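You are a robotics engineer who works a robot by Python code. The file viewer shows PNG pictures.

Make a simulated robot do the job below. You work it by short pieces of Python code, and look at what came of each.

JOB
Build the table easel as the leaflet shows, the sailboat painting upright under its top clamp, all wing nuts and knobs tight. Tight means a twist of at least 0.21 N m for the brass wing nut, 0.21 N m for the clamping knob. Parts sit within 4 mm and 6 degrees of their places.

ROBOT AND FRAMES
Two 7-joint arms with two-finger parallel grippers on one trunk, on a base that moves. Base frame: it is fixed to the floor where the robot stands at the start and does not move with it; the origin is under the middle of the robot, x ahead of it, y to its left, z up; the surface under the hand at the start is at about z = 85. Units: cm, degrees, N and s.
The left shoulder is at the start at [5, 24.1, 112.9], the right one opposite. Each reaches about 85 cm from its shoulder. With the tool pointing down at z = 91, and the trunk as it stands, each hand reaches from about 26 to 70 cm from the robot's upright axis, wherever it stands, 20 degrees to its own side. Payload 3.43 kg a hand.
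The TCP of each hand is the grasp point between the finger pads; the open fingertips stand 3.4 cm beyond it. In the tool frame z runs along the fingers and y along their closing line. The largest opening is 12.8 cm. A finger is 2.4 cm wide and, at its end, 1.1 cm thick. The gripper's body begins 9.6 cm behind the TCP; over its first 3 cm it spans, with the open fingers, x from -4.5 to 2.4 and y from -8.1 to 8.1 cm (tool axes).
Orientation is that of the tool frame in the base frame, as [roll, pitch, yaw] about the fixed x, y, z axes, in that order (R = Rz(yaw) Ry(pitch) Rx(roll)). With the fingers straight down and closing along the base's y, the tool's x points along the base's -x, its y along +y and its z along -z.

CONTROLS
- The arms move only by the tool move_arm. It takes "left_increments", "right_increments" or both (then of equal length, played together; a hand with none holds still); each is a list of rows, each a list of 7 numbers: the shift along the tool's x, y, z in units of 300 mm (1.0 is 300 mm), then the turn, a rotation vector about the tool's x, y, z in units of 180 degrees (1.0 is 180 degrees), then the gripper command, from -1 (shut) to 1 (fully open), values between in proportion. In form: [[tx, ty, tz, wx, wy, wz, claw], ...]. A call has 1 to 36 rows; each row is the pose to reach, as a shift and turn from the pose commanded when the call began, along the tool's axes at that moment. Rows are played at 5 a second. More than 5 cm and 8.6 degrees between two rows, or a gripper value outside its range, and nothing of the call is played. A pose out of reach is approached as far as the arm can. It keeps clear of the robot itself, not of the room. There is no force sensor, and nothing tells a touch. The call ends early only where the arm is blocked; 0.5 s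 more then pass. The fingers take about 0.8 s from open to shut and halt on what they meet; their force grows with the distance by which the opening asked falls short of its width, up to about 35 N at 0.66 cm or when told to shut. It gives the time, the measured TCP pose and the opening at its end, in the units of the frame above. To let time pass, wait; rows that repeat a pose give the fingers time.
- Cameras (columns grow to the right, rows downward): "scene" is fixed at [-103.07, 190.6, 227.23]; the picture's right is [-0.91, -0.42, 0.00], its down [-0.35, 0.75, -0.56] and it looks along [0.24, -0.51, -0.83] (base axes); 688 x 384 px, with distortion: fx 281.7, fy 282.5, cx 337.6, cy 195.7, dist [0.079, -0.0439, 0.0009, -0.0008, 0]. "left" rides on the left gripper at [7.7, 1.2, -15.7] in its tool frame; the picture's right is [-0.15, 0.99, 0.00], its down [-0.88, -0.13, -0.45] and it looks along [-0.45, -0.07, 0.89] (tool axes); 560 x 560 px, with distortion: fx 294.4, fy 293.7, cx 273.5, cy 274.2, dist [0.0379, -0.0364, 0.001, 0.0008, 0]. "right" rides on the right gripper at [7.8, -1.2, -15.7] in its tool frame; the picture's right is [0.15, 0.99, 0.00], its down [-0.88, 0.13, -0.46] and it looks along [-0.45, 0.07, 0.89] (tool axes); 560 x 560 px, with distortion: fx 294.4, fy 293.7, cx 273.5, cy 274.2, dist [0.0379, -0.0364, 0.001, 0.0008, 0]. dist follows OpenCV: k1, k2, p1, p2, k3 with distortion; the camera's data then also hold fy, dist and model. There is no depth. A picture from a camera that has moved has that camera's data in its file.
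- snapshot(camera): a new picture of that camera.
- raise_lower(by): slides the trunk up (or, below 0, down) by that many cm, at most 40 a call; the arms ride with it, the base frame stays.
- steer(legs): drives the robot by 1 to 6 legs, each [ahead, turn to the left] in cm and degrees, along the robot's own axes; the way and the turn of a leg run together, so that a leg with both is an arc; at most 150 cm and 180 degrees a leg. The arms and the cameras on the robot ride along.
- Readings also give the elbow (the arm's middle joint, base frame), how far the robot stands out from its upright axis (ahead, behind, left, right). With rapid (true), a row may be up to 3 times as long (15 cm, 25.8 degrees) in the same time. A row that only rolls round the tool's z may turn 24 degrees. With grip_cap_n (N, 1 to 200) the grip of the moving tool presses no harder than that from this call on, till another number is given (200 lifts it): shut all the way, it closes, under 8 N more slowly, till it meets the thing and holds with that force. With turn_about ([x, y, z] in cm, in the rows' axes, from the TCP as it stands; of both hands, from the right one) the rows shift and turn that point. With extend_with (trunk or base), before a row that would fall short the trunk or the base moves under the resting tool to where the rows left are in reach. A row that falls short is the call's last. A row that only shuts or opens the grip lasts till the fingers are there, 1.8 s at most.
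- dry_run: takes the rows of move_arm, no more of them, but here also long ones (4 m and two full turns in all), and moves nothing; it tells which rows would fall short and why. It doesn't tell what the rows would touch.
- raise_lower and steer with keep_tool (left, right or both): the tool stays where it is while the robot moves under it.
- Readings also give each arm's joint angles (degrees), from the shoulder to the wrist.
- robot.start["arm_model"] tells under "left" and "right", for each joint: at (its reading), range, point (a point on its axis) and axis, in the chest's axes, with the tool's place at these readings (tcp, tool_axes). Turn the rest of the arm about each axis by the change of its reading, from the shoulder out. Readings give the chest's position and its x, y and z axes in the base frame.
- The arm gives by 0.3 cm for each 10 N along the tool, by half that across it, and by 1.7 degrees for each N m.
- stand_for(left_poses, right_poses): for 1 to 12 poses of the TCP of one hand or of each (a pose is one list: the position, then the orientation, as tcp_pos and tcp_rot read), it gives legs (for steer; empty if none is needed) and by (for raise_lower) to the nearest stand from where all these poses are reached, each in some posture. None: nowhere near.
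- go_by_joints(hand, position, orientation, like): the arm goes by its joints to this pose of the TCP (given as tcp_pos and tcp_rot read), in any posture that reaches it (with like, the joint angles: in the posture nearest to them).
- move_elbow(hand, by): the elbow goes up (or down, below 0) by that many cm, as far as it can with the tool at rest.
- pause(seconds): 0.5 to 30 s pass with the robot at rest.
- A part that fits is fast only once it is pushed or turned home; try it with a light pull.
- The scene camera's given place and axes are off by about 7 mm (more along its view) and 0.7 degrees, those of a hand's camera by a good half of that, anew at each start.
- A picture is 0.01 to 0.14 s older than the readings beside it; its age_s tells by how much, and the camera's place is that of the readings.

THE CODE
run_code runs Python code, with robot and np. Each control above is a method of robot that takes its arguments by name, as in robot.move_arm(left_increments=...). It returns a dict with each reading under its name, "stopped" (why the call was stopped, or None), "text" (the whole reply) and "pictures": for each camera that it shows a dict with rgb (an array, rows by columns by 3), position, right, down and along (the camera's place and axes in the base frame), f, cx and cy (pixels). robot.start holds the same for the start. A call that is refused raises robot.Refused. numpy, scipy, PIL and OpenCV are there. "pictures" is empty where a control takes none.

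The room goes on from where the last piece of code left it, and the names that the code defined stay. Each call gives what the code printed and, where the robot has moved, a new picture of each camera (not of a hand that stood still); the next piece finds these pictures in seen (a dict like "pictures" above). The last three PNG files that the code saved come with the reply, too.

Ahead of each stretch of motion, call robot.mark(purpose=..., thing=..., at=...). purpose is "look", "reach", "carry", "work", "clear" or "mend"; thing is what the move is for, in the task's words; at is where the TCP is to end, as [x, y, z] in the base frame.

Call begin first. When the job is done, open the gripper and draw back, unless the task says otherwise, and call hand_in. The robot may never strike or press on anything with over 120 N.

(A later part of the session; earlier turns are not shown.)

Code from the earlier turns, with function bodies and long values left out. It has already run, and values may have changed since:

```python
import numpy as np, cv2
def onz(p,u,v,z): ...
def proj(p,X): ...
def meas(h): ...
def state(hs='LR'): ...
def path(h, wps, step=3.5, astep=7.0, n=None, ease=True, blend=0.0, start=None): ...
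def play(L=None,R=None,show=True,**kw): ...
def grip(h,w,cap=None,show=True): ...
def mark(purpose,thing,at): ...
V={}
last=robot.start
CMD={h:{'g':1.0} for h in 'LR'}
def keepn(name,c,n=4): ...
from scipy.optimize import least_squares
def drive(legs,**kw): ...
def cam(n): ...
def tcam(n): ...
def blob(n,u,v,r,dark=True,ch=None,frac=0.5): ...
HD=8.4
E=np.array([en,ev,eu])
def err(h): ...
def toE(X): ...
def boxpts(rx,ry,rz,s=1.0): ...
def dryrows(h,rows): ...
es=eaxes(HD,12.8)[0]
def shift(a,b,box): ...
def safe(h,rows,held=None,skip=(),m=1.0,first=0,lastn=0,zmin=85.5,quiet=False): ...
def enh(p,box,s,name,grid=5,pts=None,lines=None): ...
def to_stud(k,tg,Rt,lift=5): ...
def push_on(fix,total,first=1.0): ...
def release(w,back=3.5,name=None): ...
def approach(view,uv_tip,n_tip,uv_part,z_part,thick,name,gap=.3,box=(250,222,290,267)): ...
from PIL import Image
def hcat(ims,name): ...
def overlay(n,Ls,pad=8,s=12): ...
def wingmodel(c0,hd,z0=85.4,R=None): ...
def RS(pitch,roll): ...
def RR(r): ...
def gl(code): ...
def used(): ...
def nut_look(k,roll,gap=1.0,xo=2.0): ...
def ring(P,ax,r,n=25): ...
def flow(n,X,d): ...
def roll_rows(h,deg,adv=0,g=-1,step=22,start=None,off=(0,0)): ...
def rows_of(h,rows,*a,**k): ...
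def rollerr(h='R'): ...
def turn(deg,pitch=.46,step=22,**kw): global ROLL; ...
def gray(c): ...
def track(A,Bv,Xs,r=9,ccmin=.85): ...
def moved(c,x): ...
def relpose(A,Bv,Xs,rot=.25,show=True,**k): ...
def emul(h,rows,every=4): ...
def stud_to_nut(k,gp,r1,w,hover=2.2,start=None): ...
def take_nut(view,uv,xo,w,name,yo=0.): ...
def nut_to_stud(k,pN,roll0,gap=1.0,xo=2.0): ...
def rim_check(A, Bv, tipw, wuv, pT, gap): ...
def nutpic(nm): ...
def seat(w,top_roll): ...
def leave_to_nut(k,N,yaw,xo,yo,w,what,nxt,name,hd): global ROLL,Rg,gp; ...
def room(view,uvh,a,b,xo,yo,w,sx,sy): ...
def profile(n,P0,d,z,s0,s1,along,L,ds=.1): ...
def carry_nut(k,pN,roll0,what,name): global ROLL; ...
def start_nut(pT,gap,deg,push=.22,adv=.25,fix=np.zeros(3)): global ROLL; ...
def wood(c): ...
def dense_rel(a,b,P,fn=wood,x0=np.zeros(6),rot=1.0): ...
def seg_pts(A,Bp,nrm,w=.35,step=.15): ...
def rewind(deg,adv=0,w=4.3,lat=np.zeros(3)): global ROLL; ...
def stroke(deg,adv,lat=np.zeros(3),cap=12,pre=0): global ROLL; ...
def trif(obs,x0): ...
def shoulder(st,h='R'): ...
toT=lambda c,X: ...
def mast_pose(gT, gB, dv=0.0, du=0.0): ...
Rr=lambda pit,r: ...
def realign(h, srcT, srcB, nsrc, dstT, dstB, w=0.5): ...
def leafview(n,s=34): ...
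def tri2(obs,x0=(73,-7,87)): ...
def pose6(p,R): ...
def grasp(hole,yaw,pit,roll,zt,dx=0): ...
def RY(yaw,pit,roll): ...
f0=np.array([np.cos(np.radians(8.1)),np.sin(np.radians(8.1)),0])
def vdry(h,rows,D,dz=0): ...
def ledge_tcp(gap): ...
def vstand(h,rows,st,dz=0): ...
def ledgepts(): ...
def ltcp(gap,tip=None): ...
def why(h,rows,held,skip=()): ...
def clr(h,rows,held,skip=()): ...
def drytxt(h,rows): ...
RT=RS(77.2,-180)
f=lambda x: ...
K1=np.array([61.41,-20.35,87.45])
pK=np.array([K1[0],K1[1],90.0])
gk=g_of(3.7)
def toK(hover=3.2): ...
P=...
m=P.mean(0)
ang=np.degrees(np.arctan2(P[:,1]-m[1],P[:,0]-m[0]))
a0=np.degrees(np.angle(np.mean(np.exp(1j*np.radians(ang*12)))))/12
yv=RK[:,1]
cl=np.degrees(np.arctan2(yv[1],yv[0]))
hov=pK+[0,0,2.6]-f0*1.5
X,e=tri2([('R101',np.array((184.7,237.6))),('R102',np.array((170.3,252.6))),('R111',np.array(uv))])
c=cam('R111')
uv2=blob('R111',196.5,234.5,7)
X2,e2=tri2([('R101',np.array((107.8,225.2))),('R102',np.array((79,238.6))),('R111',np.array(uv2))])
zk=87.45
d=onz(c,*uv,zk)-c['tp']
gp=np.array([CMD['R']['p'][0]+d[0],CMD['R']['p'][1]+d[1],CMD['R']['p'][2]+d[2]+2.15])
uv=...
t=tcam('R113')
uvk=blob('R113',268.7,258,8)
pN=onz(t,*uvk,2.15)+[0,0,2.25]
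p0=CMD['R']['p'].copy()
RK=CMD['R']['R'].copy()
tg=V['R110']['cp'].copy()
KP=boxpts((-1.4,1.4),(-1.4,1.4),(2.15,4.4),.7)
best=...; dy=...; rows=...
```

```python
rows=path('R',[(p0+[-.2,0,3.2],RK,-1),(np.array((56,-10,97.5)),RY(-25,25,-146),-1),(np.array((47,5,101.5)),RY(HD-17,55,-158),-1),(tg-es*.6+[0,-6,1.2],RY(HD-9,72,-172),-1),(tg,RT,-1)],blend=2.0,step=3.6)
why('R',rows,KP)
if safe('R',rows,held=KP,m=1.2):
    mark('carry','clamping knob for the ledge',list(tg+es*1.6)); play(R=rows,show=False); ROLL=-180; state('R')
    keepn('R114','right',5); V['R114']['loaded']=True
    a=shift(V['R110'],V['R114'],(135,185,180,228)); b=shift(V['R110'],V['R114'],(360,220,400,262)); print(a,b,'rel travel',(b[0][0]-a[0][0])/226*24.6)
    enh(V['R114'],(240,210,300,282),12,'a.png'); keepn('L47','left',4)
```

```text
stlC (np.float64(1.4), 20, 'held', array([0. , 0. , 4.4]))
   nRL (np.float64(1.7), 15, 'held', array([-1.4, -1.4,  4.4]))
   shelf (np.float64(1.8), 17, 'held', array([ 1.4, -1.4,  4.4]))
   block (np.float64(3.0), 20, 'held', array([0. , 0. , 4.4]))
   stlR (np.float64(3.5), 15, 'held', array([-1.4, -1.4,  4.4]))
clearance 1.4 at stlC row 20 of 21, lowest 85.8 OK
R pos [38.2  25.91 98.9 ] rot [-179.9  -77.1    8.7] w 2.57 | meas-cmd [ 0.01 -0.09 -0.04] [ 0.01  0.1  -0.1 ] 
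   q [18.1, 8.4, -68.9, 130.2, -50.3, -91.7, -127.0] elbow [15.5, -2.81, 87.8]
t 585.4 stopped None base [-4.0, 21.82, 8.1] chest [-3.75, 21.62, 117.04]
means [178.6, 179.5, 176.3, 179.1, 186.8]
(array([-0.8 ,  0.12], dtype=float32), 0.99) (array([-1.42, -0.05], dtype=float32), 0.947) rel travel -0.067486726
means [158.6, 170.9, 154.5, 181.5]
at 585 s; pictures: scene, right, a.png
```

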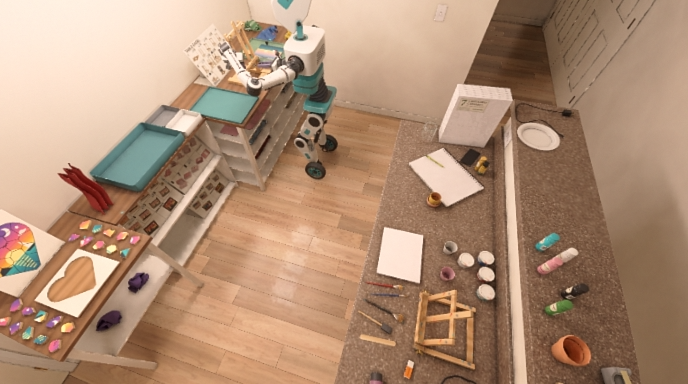

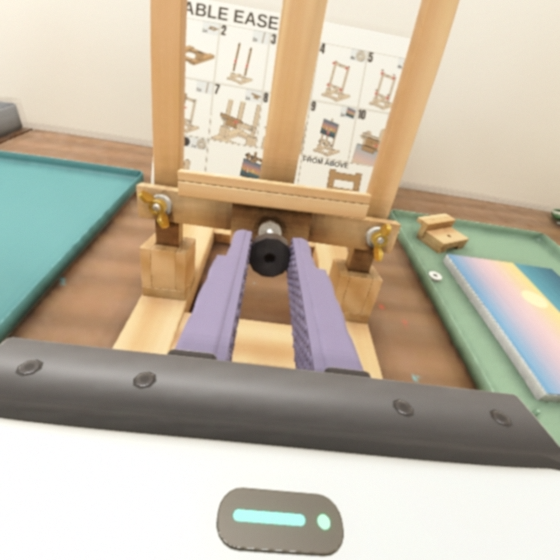

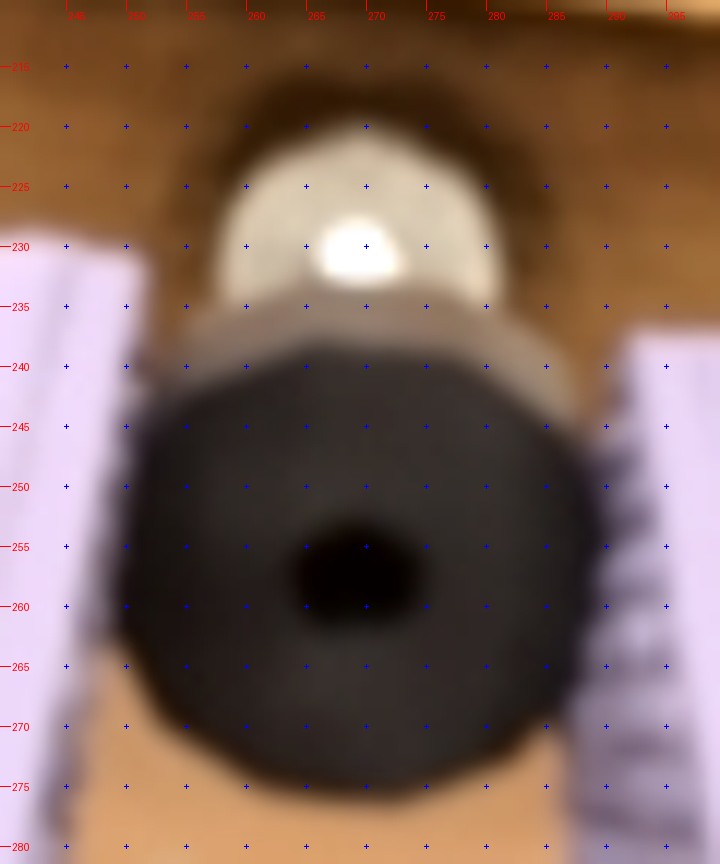

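```python
t=tcam('R114'); uvk=blob('R114',269.3,257.7,7); print(uvk, onz(t,*uvk,2.15))
tipT_=onz(t,268.9,236.45,6.12); print('tip in tool',tipT_,'knob base',pN)
dT=tipT_-pN-[0,0,.3]; d=CMD['R']['R']@dT; print(E@d)
# reference points (outer stud tips) in this picture's tool frame
c=cam('R114'); a=shift(V['R103'],V['R114'],(135,185,180,228)); b=shift(V['R103'],V['R114'],(360,220,400,262))
uvA=np.array([155.3,208])+a[0]; uvB=np.array([381.5,241])+b[0]
REFA=onz(t,*uvA,6.12+2.1); REFB=onz(t,*uvB,6.12+2.1); REFT=tipT_.copy(); print(REFA,REFB,np.linalg.norm(REFA-REFB))
def relT(ref,nm,guess,boxes=None):
    # translation of the easel in the tool frame between two pictures at the same roll, from the two outer studs
    t=tcam(ref); out=[]
    for X in (REFA,REFB):
        u0=proj(t,[X])[0]; u1=proj(t,[X+guess])[0]; sc=np.linalg.norm(X-t['position'])/np.linalg.norm(X+guess-t['position'])
        g=lambda p:cv2.GaussianBlur(p['rgb'].astype(np.float32).mean(2),(0,0),.8)
        M=np.array([[1/sc,0,u0[0]-18/sc],[0,1/sc,u0[1]-18/sc]],np.float32)
        T=cv2.warpAffine(g(V[ref]),M,(37,37),flags=cv2.INTER_CUBIC|cv2.WARP_INVERSE_MAP)
        W=np.array([[1,0,u1[0]-18],[0,1,u1[1]-18]],np.float32)
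        cc,W=cv2.findTransformECC(T,g(V[nm]),W,cv2.MOTION_TRANSLATION,(3,60,1e-5),None,1); out.append(W[:,2]+18)
    s=least_squares(lambda x:(proj(t,[REFA+x,REFB+x])-np.array(out)).ravel(),guess); return s.x,np.abs(s.fun).max()
p0=CMD['R']['p'].copy(); R1=CMD['R']['R']
play(R=[(p0+d*s,R1,-1) for s in (.35,.7,.92,1)],show=False); print(err('R'))
keepn('R115','right',5); V['R115']['loaded']=True
x,e=relT('R114','R115',-dT); print('tip now',REFT+x,'knob base',pN,e)
```

```text
(269.09, 257.59) [-0.01  0.01  2.15]
tip in tool [-0.   -0.05  6.12] knob base [-0.05  0.03  4.4 ]
[1.42 0.08 0.02]
[ 0.26 -9.26  8.22] [0.29 9.35 8.22] 18.61135379985387
(array([ 0.03, -0.09,  0.08]), array([ 0.11,  0.1 , -0.18]))
means [174.6, 170.0, 178.4, 171.0, 176.0]
tip now [-0.09  0.05  4.81] knob base [-0.05  0.03  4.4 ] 0.02294873644294171
at 587 s; pictures: scene, right
```

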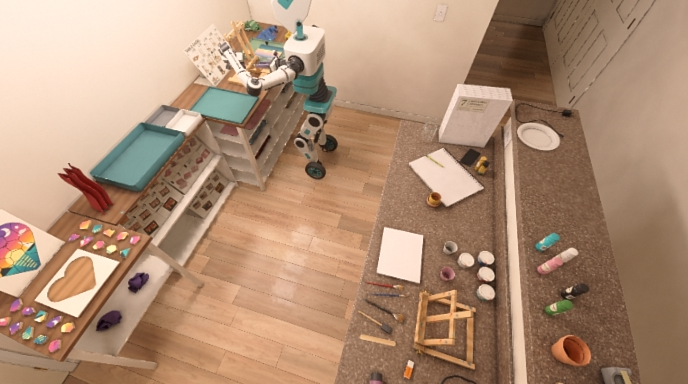

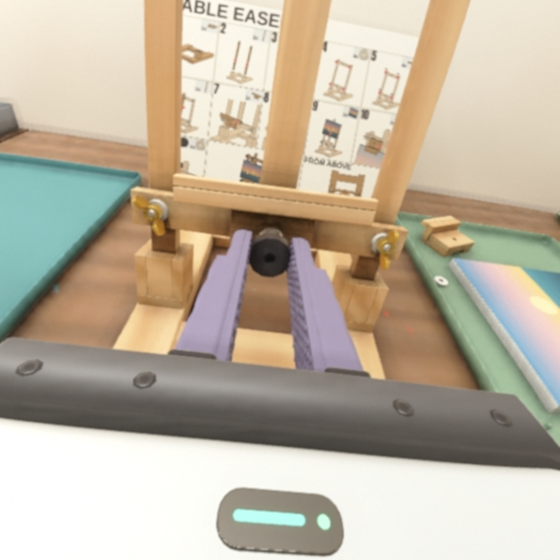

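```python
pN=np.array([-.03,.02,4.4]); dT=(REFT+x-pN); fixT=np.array([dT[0],dT[1],0]); gap=dT[2]
p0=CMD['R']['p'].copy(); R1=CMD['R']['R']; fx=R1@fixT
mark('work','clamping knob for the ledge',list(p0+es*1.4))
play(R=[(p0+fx+es*s,R1,-1) for s in (.1,.3,.48,gap+.2)],show=False); print(err('R'))
keepn('R116','right',5); V['R116']['loaded']=True
x2,e=relT('R114','R116',x-[0,0,.5]); print('tip now',REFT+x2,'knob base',pN,e)
keepn('L48','left',4); print('base',shift(V['L47'],V['L48'],(235,150,425,200)))
print('knob in hand',shift(V['R115'],V['R116'],(252,238,288,278)))
```

```text
(array([-0.27, -0.01,  0.13]), array([ 0.16, -0.  ,  0.12]))
means [175.0, 157.5, 170.0, 174.5, 170.7]
tip now [-0.09  0.17  4.41] knob base [-0.03  0.02  4.4 ] 0.04846558608255691
means [164.5, 165.0, 155.0, 157.0]
base (array([ 0.13, -0.18], dtype=float32), 0.994)
knob in hand (array([-0.02, -0.1 ], dtype=float32), 0.994)
at 588 s; pictures: scene, right
```

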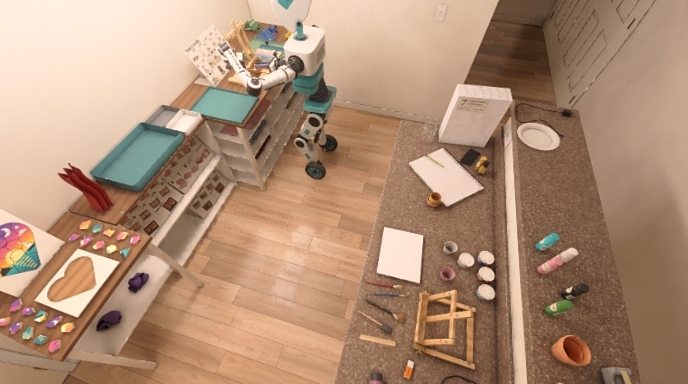

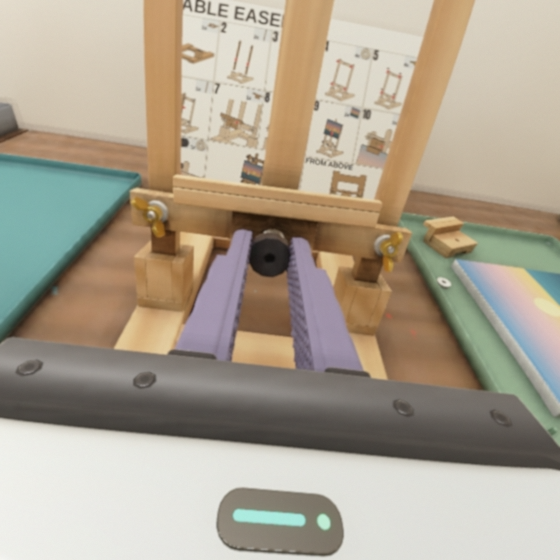

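```python
p0=CMD['R']['p'].copy(); R1=CMD['R']['R'].copy(); fx=R1@np.array([-.04,.11,0])
rows=[(p0+fx,R1,-1)]+roll_rows('R',280,.2,step=23.5,start=(p0+fx,R1))
if dryrows('R',rows):
    play(R=rows,show=False); ROLL+=280; state('R'); print(err('R'),rollerr())
    keepn('R117','right',5); V['R117']['loaded']=True; keepn('L49','left',4); print('base',shift(V['L47'],V['L49'],(235,150,425,200)))
    enh(V['R117'],(230,205,310,285),11,'t0.png'); enh(V['L49'],(240,235,320,315),11,'t1.png',grid=10); enh(V['L48'],(240,235,320,315),11,'t2.png',grid=10); hcat(['t2.png','t1.png'],'a.png')
```

```text
R pos [40.49 26.31 98.31] rot [103.   -9.5  96.7] w 2.57 | meas-cmd [ 0.16  0.03 -0.07] [-0.25 -0.02  0.05] 
   q [13.4, 5.9, -61.7, 127.2, -50.3, -83.4, 149.2] elbow [12.93, -2.2, 86.96]
t 591.2 stopped None base [-4.0, 21.82, 8.1] chest [-3.79, 21.5, 116.93]
(array([ 0.18,  0.01, -0.04]), array([-0.25,  0.02, -0.01])) -0.25234735213475085
means [157.4, 180.2, 165.9, 160.9, 172.5]
means [159.5, 162.1, 162.9, 163.3]
base (array([-0.05, -0.02], dtype=float32), 0.999)
at 591 s; pictures: scene, right, t1.png, t2.png, a.png
```

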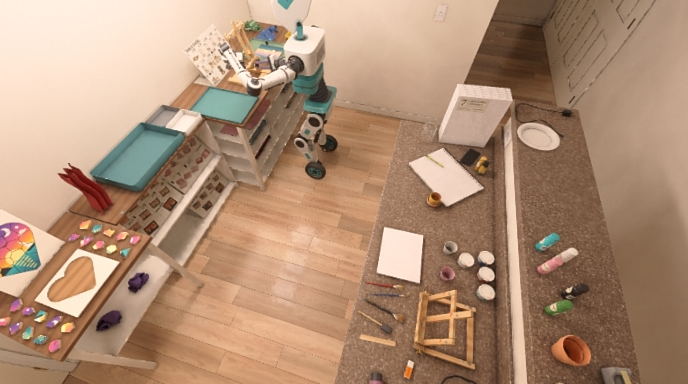

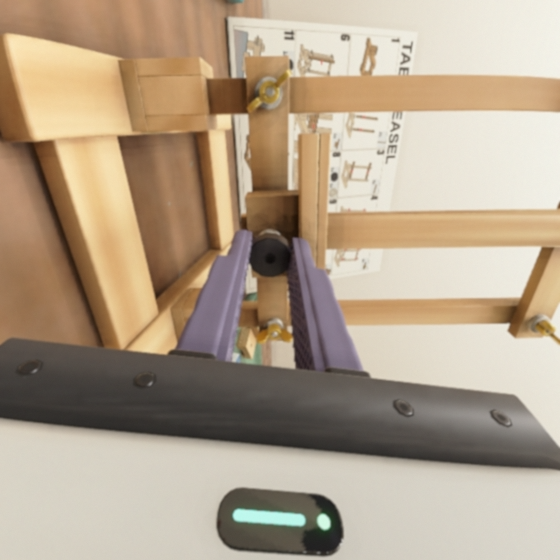

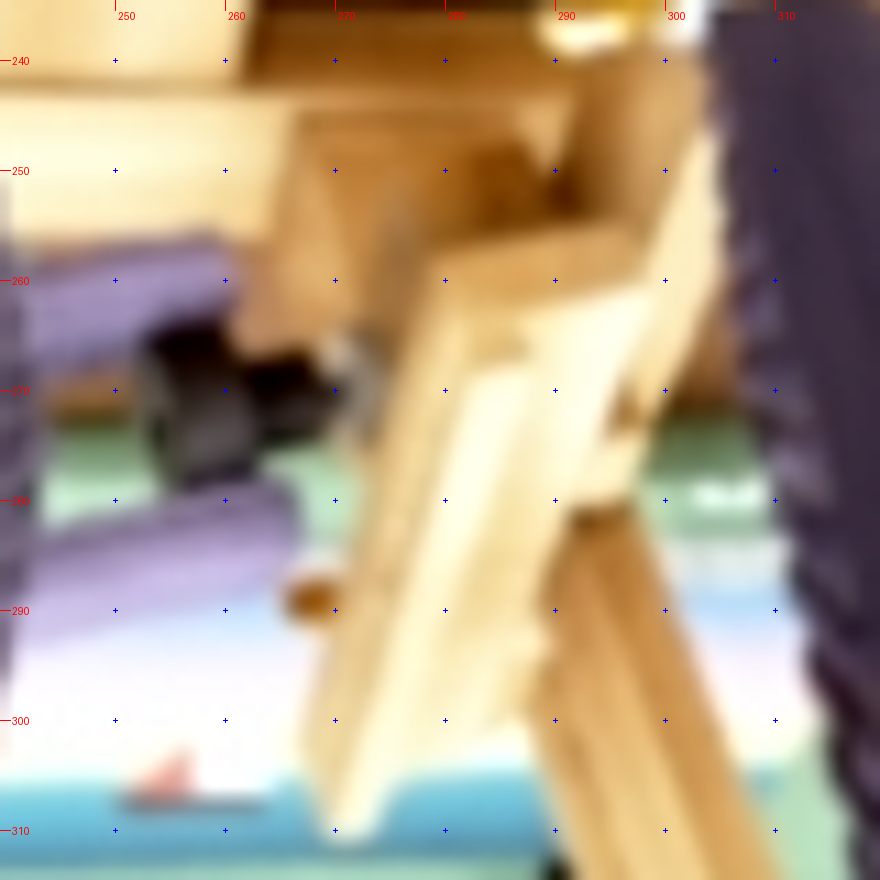

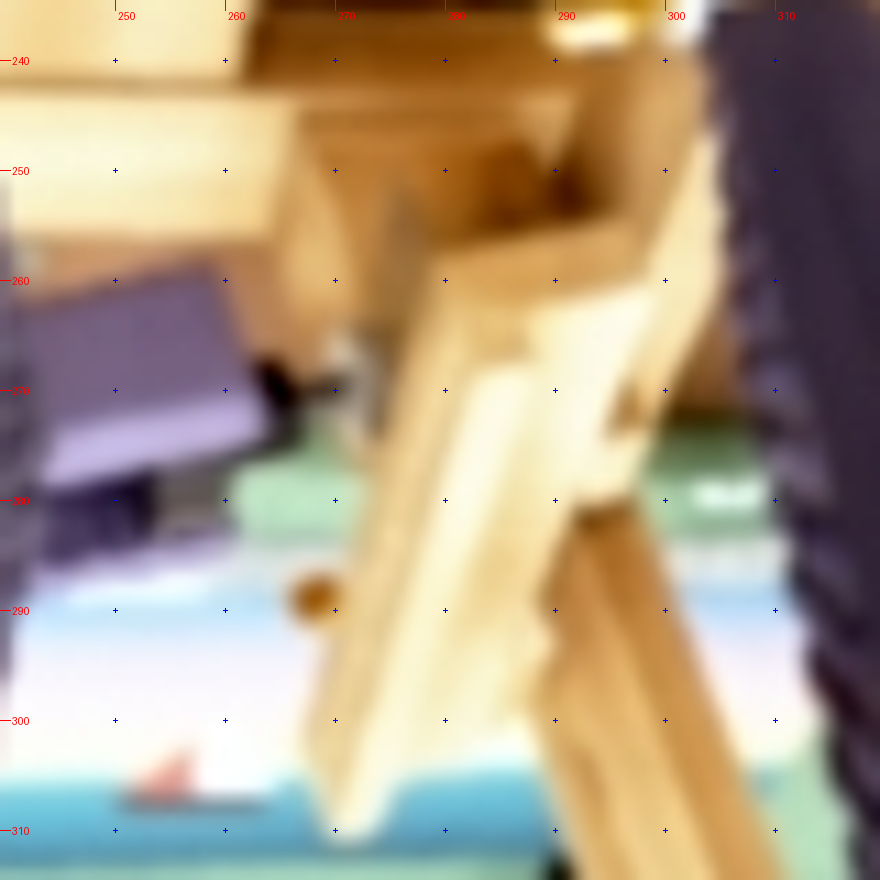

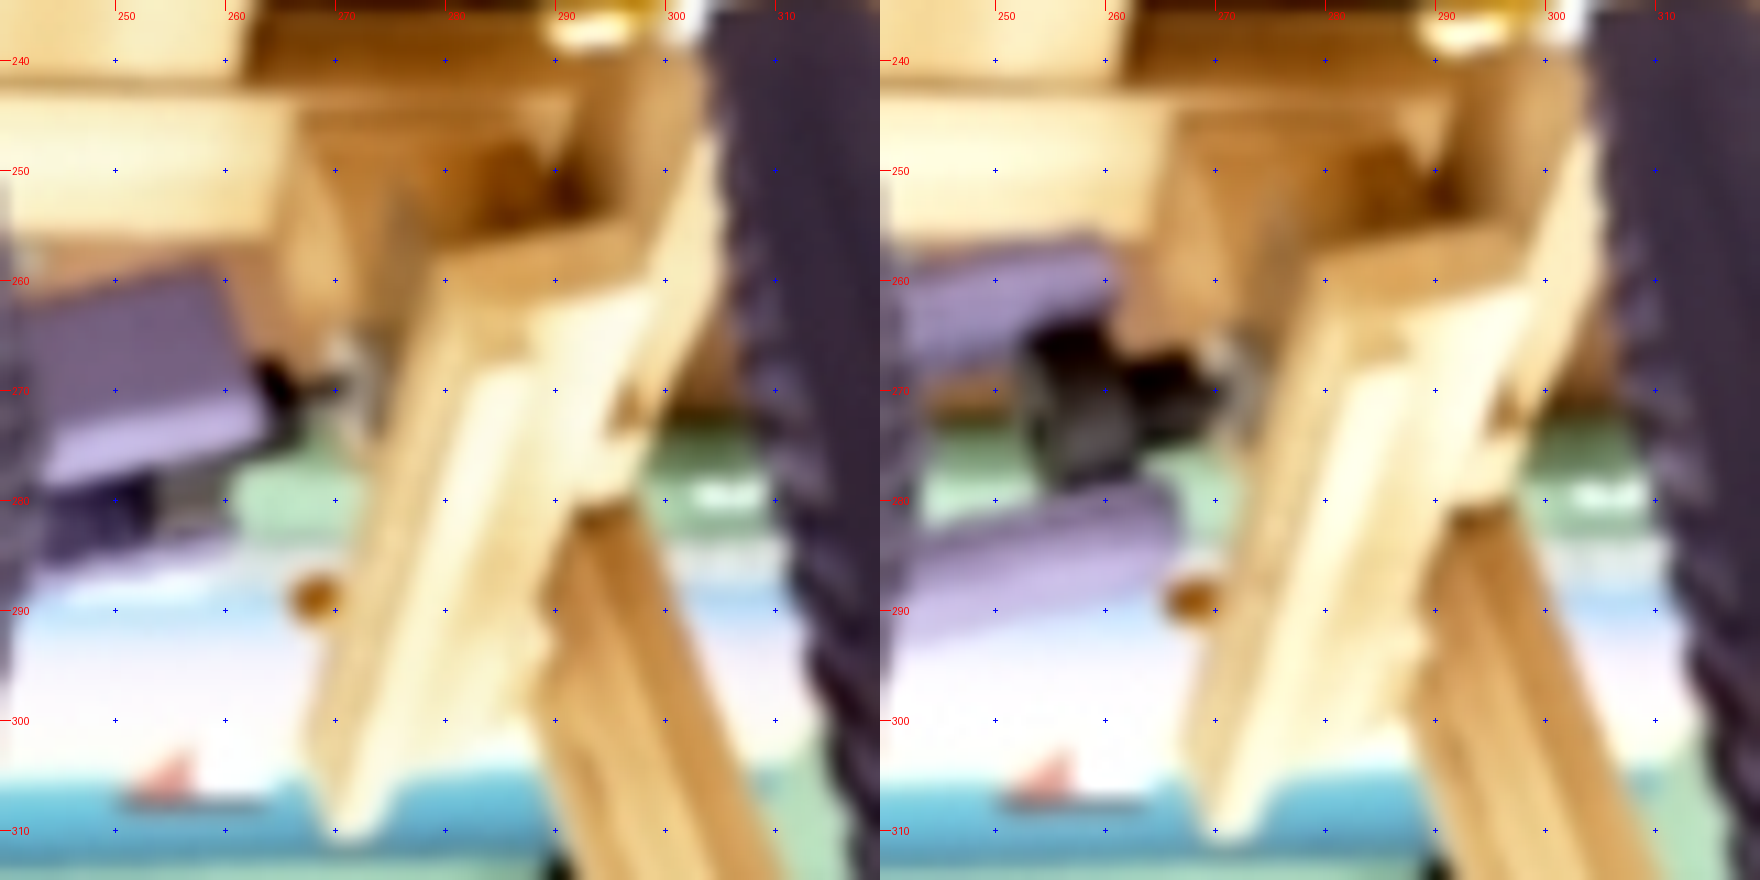

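```python
def knobpic(nm):
    keepn(nm,'right',5); V[nm]['loaded']=True; enh(V[nm],(240,222,300,282),9,'t.png'); return Image.open('t.png').copy()
ims=[]
print('fingertips n',toE(meas('R')[0]+es*3.4))
for i in range(2):
    rewind(300,adv=-.02,w=3.5)
    ims.append(knobpic('K%da'%i))
    w=stroke(300,.1,cap=12); print('fingertips n',toE(meas('R')[0]+es*3.4))
    if last['stopped'] or rollerr()<-.6 or w>2.75: break
ims.append(knobpic('K%db'%i)); hcat(ims,'a.png')
keepn('L50','left',4); print('base',shift(V['L47'],V['L50'],(235,150,425,200))); enh(V['L50'],(240,245,300,295),14,'b.png',grid=10)
```

```text
fingertips n [-6.04  0.14  4.25]
rewound to -200 q [41.9, 15.0, -83.5, 127.3, -34.8, -104.3, -128.0] [-0.02 -0.07 -0.02] None
means [177.7, 183.1, 173.0, 181.7, 181.3]
turned to 100 w 2.58 j7 149.6 [-0.01  0.02  0.03] rollerr 0.08 None
fingertips n [-6.14  0.15  4.32]
rewound to -200 q [42.4, 14.9, -83.4, 127.3, -34.0, -104.7, -128.2] [-0.04  0.01  0.04] None
means [182.0, 184.3, 183.1, 174.5, 164.7]
turned to 100 w 2.72 j7 148.6 [-0.01  0.12 -0.01] rollerr -0.04 None
fingertips n [-6.06  0.25  4.28]
means [168.0, 169.1, 169.9, 172.9, 179.6]
means [160.7, 163.1, 160.7, 166.3]
base (array([ 0.01, -0.05], dtype=float32), 0.998)
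at 609 s; pictures: scene, t.png, a.png, b.png
```

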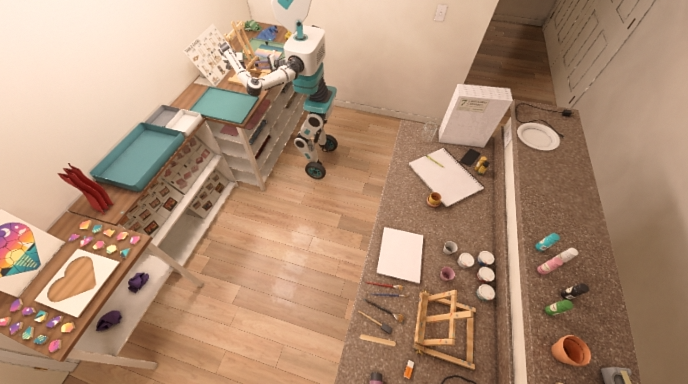

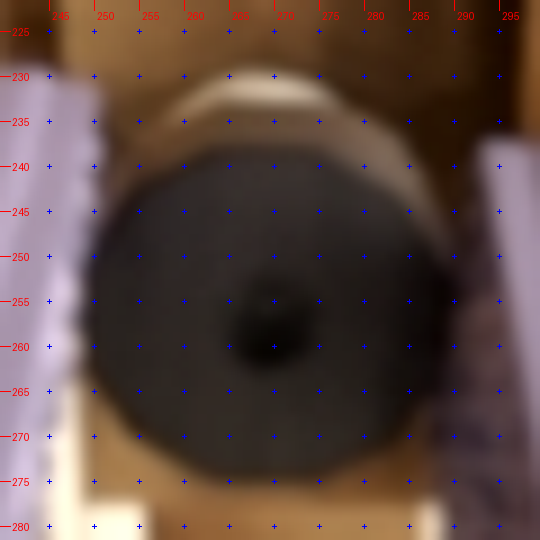

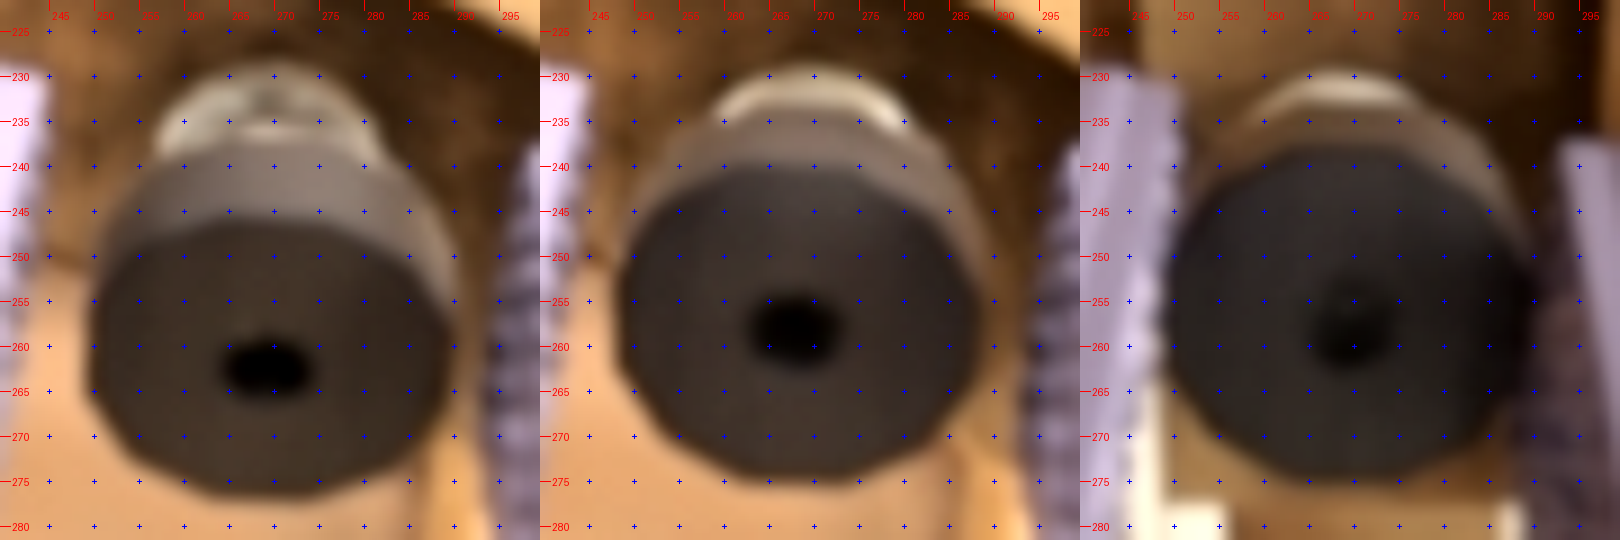

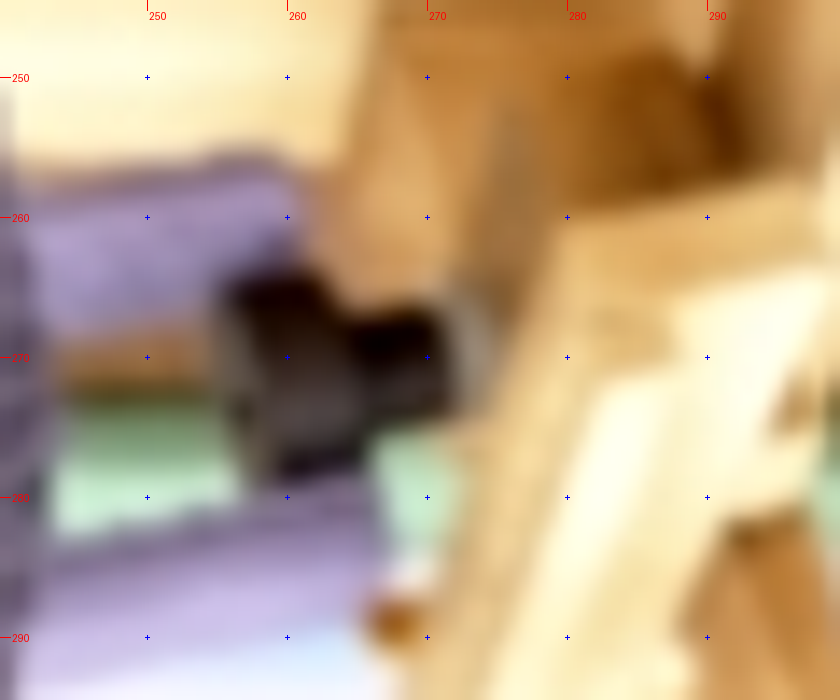

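```python
ims=[]
rewind(309,adv=-.03,w=3.5); ims.append(knobpic('K2a'))
w=stroke(309,.13,cap=12); print('fingertips n',toE(meas('R')[0]+es*3.4))
ims.append(knobpic('K2b')); hcat(ims,'a.png')
keepn('L51','left',4); print('base',shift(V['L47'],V['L51'],(235,150,425,200))); enh(V['L51'],(240,245,300,295),14,'b.png',grid=10)
```

```text
rewound to -209 q [44.7, 15.1, -85.1, 127.0, -32.3, -105.7, -134.7] [ 0.07 -0.11 -0.07] None
means [163.4, 180.3, 170.9, 165.3, 168.9]
turned to 100 w 2.74 j7 148.6 [-0.02 -0.15  0.1 ] rollerr 0.23 None
fingertips n [-5.97 -0.02  4.39]
means [164.2, 172.6, 181.9, 174.3, 182.2]
means [157.8, 174.7, 160.3, 164.7]
base (array([-0.03,  0.17], dtype=float32), 0.994)
at 619 s; pictures: scene, t.png, a.png, b.png
```

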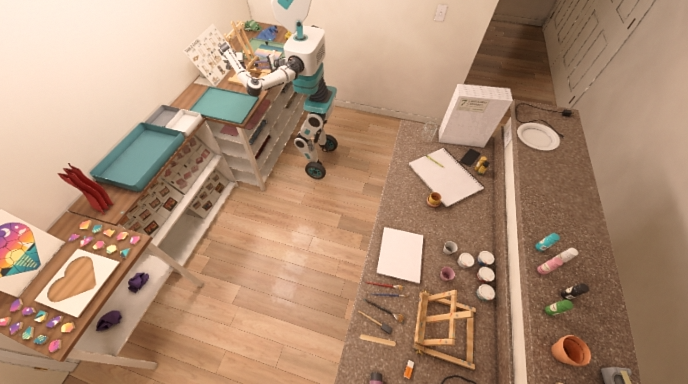

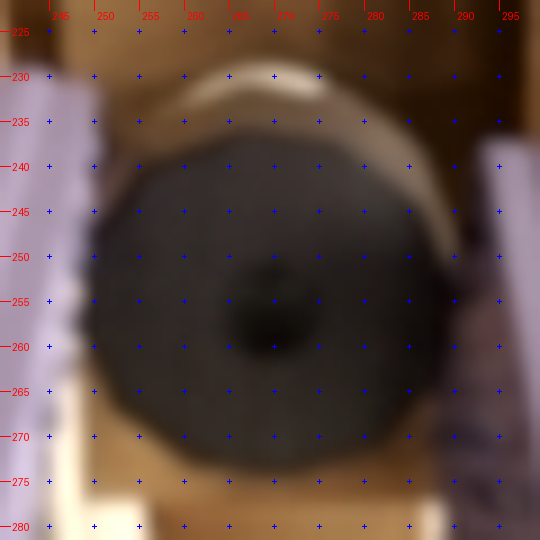

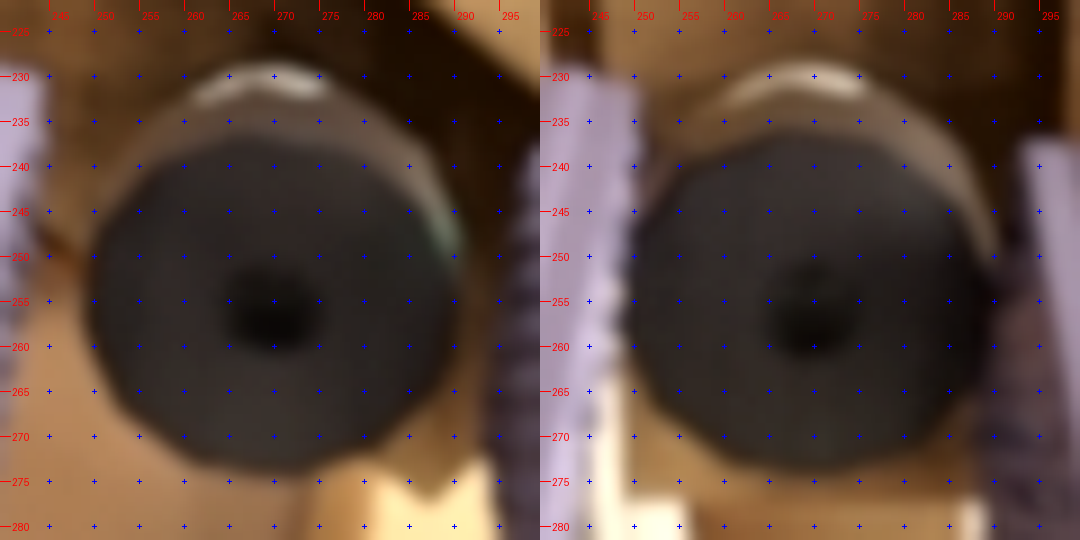

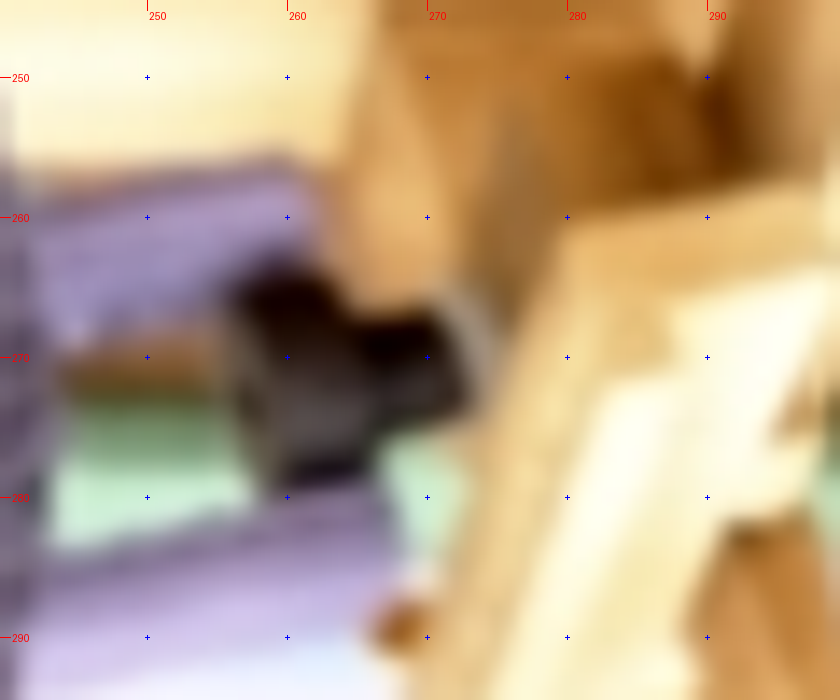

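```python
print(shift(V['L49'],V['L50'],(248,262,270,281)),shift(V['L50'],V['L51'],(250,262,272,281)))
ims=[]
rewind(309,adv=-.05,w=3.5); ims.append(knobpic('K3a'))
w=stroke(309,.1,cap=12); print('fingertips n',toE(meas('R')[0]+es*3.4))
ims.append(knobpic('K3b')); hcat(ims,'a.png')
keepn('L52','left',4); print('base',shift(V['L47'],V['L52'],(235,150,425,200)),'knob',shift(V['L51'],V['L52'],(250,262,272,281))); enh(V['L52'],(240,245,300,295),14,'b.png',grid=10)
```

```text
(array([ 2.55, -0.04], dtype=float32), 0.973) (array([0.54, 0.12], dtype=float32), 0.989)
rewound to -209 q [46.1, 15.5, -86.1, 127.3, -31.2, -106.0, -133.9] [-0.06  0.   -0.04] None
means [175.1, 177.6, 170.6, 174.1, 174.1]
turned to 100 w 2.73 j7 148.8 [ 0.02 -0.03 -0.09] rollerr 0.06 None
fingertips n [-5.88  0.1   4.19]
means [178.8, 180.2, 169.2, 165.5, 170.5]
means [162.2, 159.5, 170.2, 157.5]
base (array([0.07, 0.01], dtype=float32), 0.999) knob (array([ 0.56, -0.22], dtype=float32), 0.97)
at 628 s; pictures: scene, t.png, a.png, b.png
```

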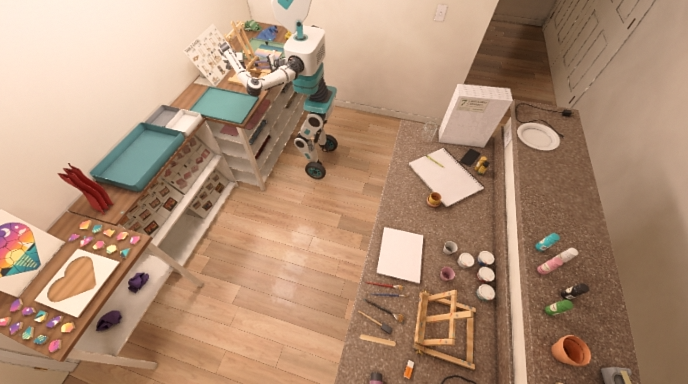

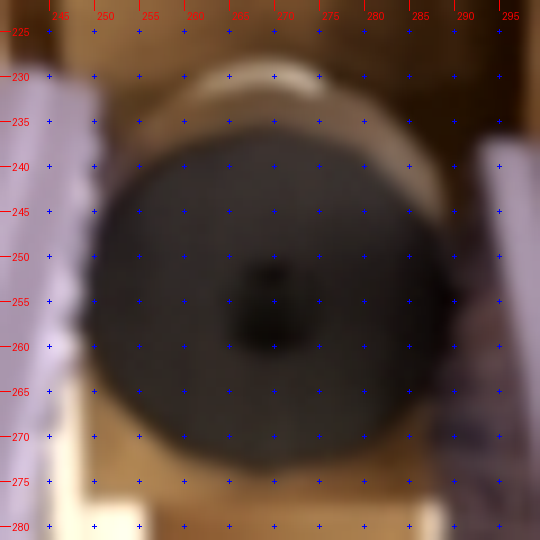

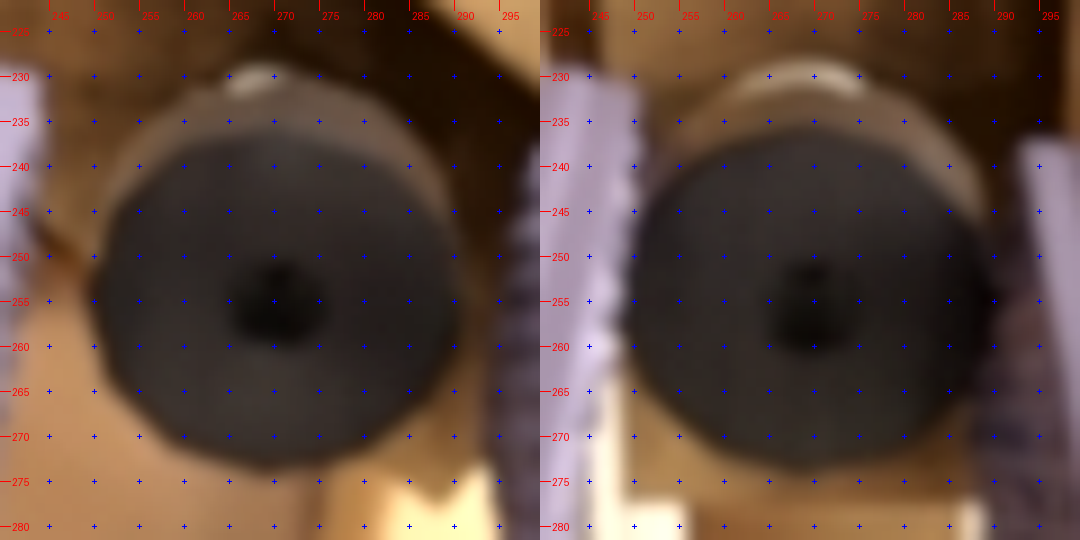

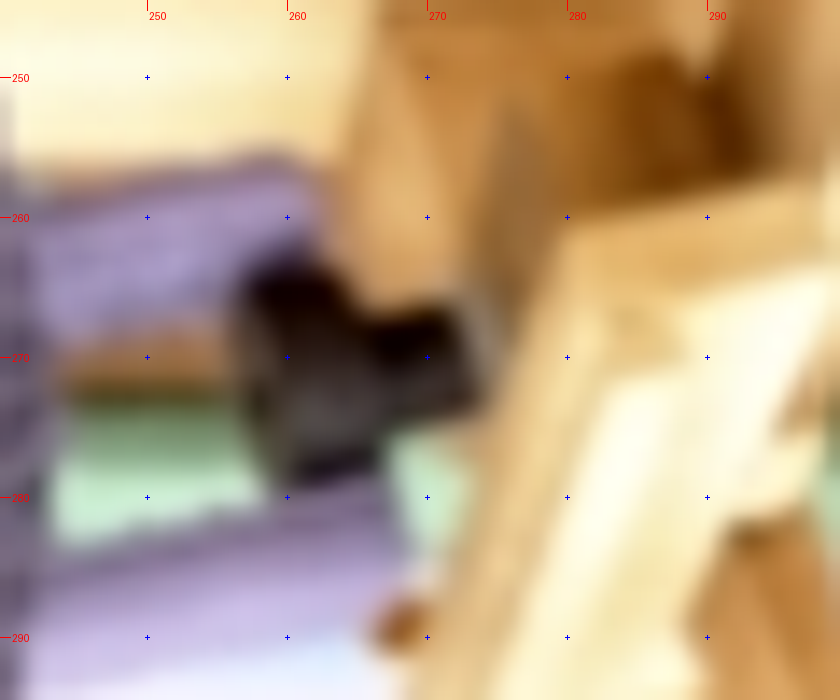

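```python
def twist(A,Bv,mask=None):
    # rotation (deg) and shift of picture Bv against A, on everything but the gripper
    g=lambda n:cv2.GaussianBlur(V[n]['rgb'].astype(np.float32).mean(2),(0,0),1.0)
    m=np.zeros((560,560),np.uint8); m[15:330,15:545]=255; m[215:,165:375]=0
    W=np.eye(3,dtype=np.float32); cc,W=cv2.findTransformECC(g(A),g(Bv),W,cv2.MOTION_HOMOGRAPHY,(3,80,1e-6),m,1)
    P=np.array([[70,225,1],[470,285,1],[270,255,1]],float); Q=P@W.T; Q=Q[:,:2]/Q[:,2:]
    a=np.degrees(np.arctan2(*(Q[1]-Q[0])[::-1])-np.arctan2(*(P[1]-P[0])[1::-1]))/.89
    return round(float(a),2),(Q[2]-P[2,:2]).round(2),round(cc,3)
print(twist('K1b','K2b'),twist('K2b','K3b'),twist('R117','K3b'))
ims=[]
rewind(309,adv=-.1,w=3.5); ims.append(knobpic('K4a'))
w=stroke(309,.085,cap=12); print('fingertips n',toE(meas('R')[0]+es*3.4))
ims.append(knobpic('K4b')); hcat(ims,'a.png'); print('twist',twist('K3b','K4b'))
keepn('L53','left',4); print('base',shift(V['L47'],V['L53'],(235,150,425,200)),'knob',shift(V['L52'],V['L53'],(250,262,272,281))); enh(V['L53'],(240,245,300,295),14,'b.png',grid=10)
```

```text
(-0.02, array([ 0.53, -0.49]), 0.998) (0.1, array([-0.08,  0.1 ]), 1.0) (-0.3, array([0.45, 1.16]), 0.996)
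rewound to -209 q [45.7, 15.5, -85.7, 127.3, -31.6, -105.8, -134.2] [ 0.07 -0.07  0.03] None
means [180.5, 179.6, 176.9, 172.3, 182.9]
turned to 100 w 2.64 j7 149.3 [-0.08 -0.09  0.  ] rollerr 0.16 None
fingertips n [-6.    0.04  4.29]
means [177.8, 176.2, 165.8, 156.4, 153.1]
twist (-0.17, array([0.74, 0.44]), 0.999)
means [167.4, 158.1, 176.4, 164.9]
base (array([-0.07, -0.1 ], dtype=float32), 0.997) knob (array([-0.09, -0.28], dtype=float32), 0.958)
at 637 s; pictures: scene, t.png, a.png, b.png
```

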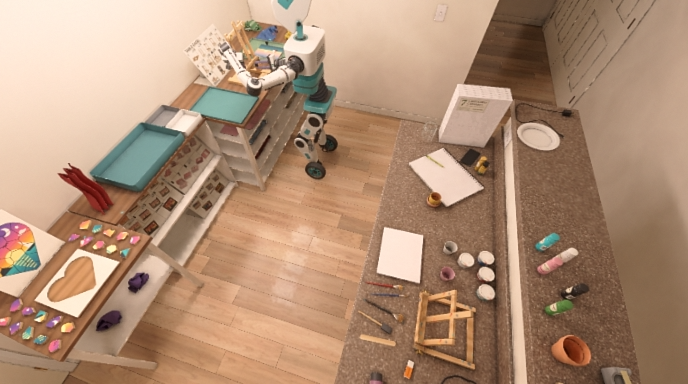

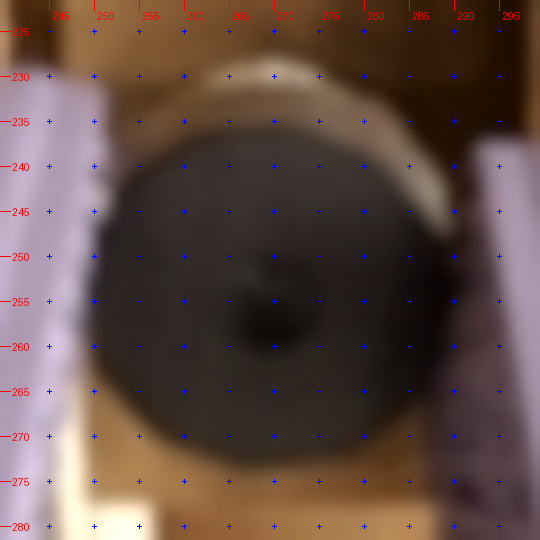

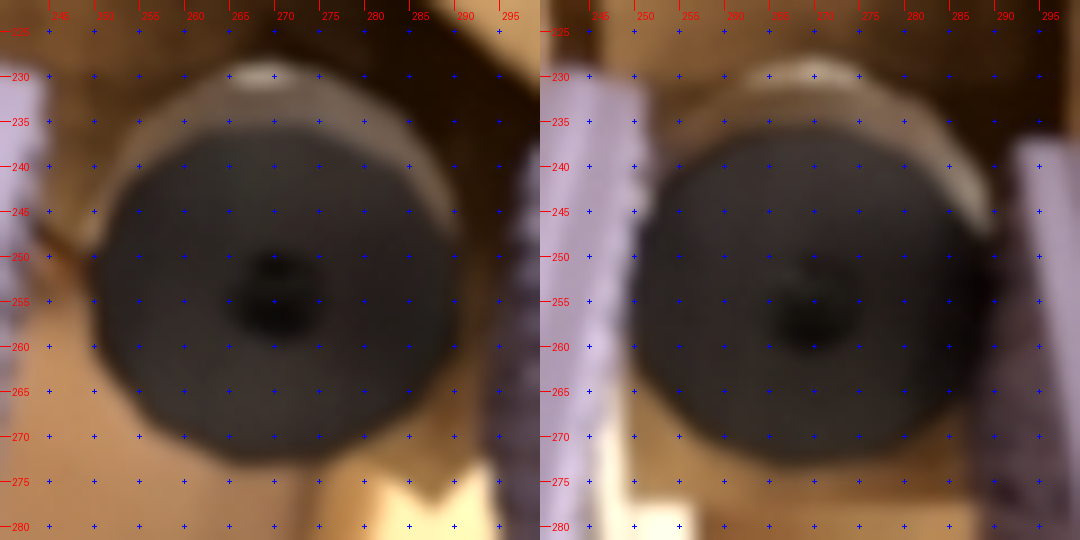

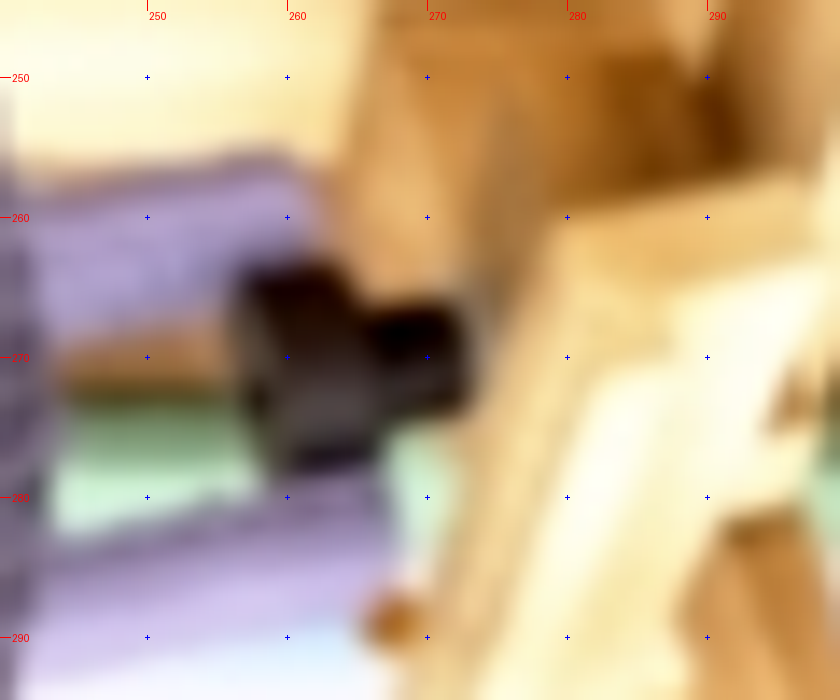

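```python
for a_,b_ in [('L50','L51'),('L51','L52'),('L52','L53')]:
    print('knob',shift(V[a_],V[b_],(253,264,266,279))[0],'ledge',shift(V[a_],V[b_],(274,252,298,312))[0],'mast',shift(V[a_],V[b_],(285,290,310,345))[0])
ims=[]
rewind(300,adv=-.06,w=3.5); ims.append(knobpic('K5a'))
w=stroke(300,.085,cap=12); print('fingertips n',toE(meas('R')[0]+es*3.4))
ims.append(knobpic('K5b')); hcat(ims,'a.png'); print('twist',twist('K3b','K5b'))
keepn('L54','left',4); a_,b_='L53','L54'; print('base',shift(V['L47'],V['L54'],(235,150,425,200))[0],'knob',shift(V[a_],V[b_],(253,264,266,279))[0],'ledge',shift(V[a_],V[b_],(274,252,298,312))[0],'mast',shift(V[a_],V[b_],(285,290,310,345))[0]); enh(V['L54'],(240,245,300,295),14,'b.png',grid=10)
```

```text
knob [0.55 0.17] ledge [0.27 0.11] mast [0.12 0.1 ]
knob [0.65 0.05] ledge [ 0.28 -0.23] mast [ 0.11 -0.21]
knob [ 0.02 -0.21] ledge [-0.77 -0.43] mast [-0.53  0.14]
rewound to -200 q [43.9, 15.0, -84.6, 126.9, -33.0, -105.2, -126.3] [-0.06  0.1   0.09] None
means [175.9, 170.5, 187.8, 180.2, 170.4]
turned to 100 w 2.64 j7 148.2 [0.05 0.02 0.07] rollerr 0.16 None
fingertips n [-5.84  0.14  4.35]
means [171.9, 155.7, 159.6, 178.1, 160.5]
twist (0.43, array([-0.31, -0.02]), 0.998)
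means [162.2, 157.4, 160.3, 164.3]
base [-0.18 -0.34] knob [ 1.05 -0.61] ledge [ 0.43 -0.32] mast [ 0.42 -0.23]
at 645 s; pictures: scene, t.png, a.png, b.png
```

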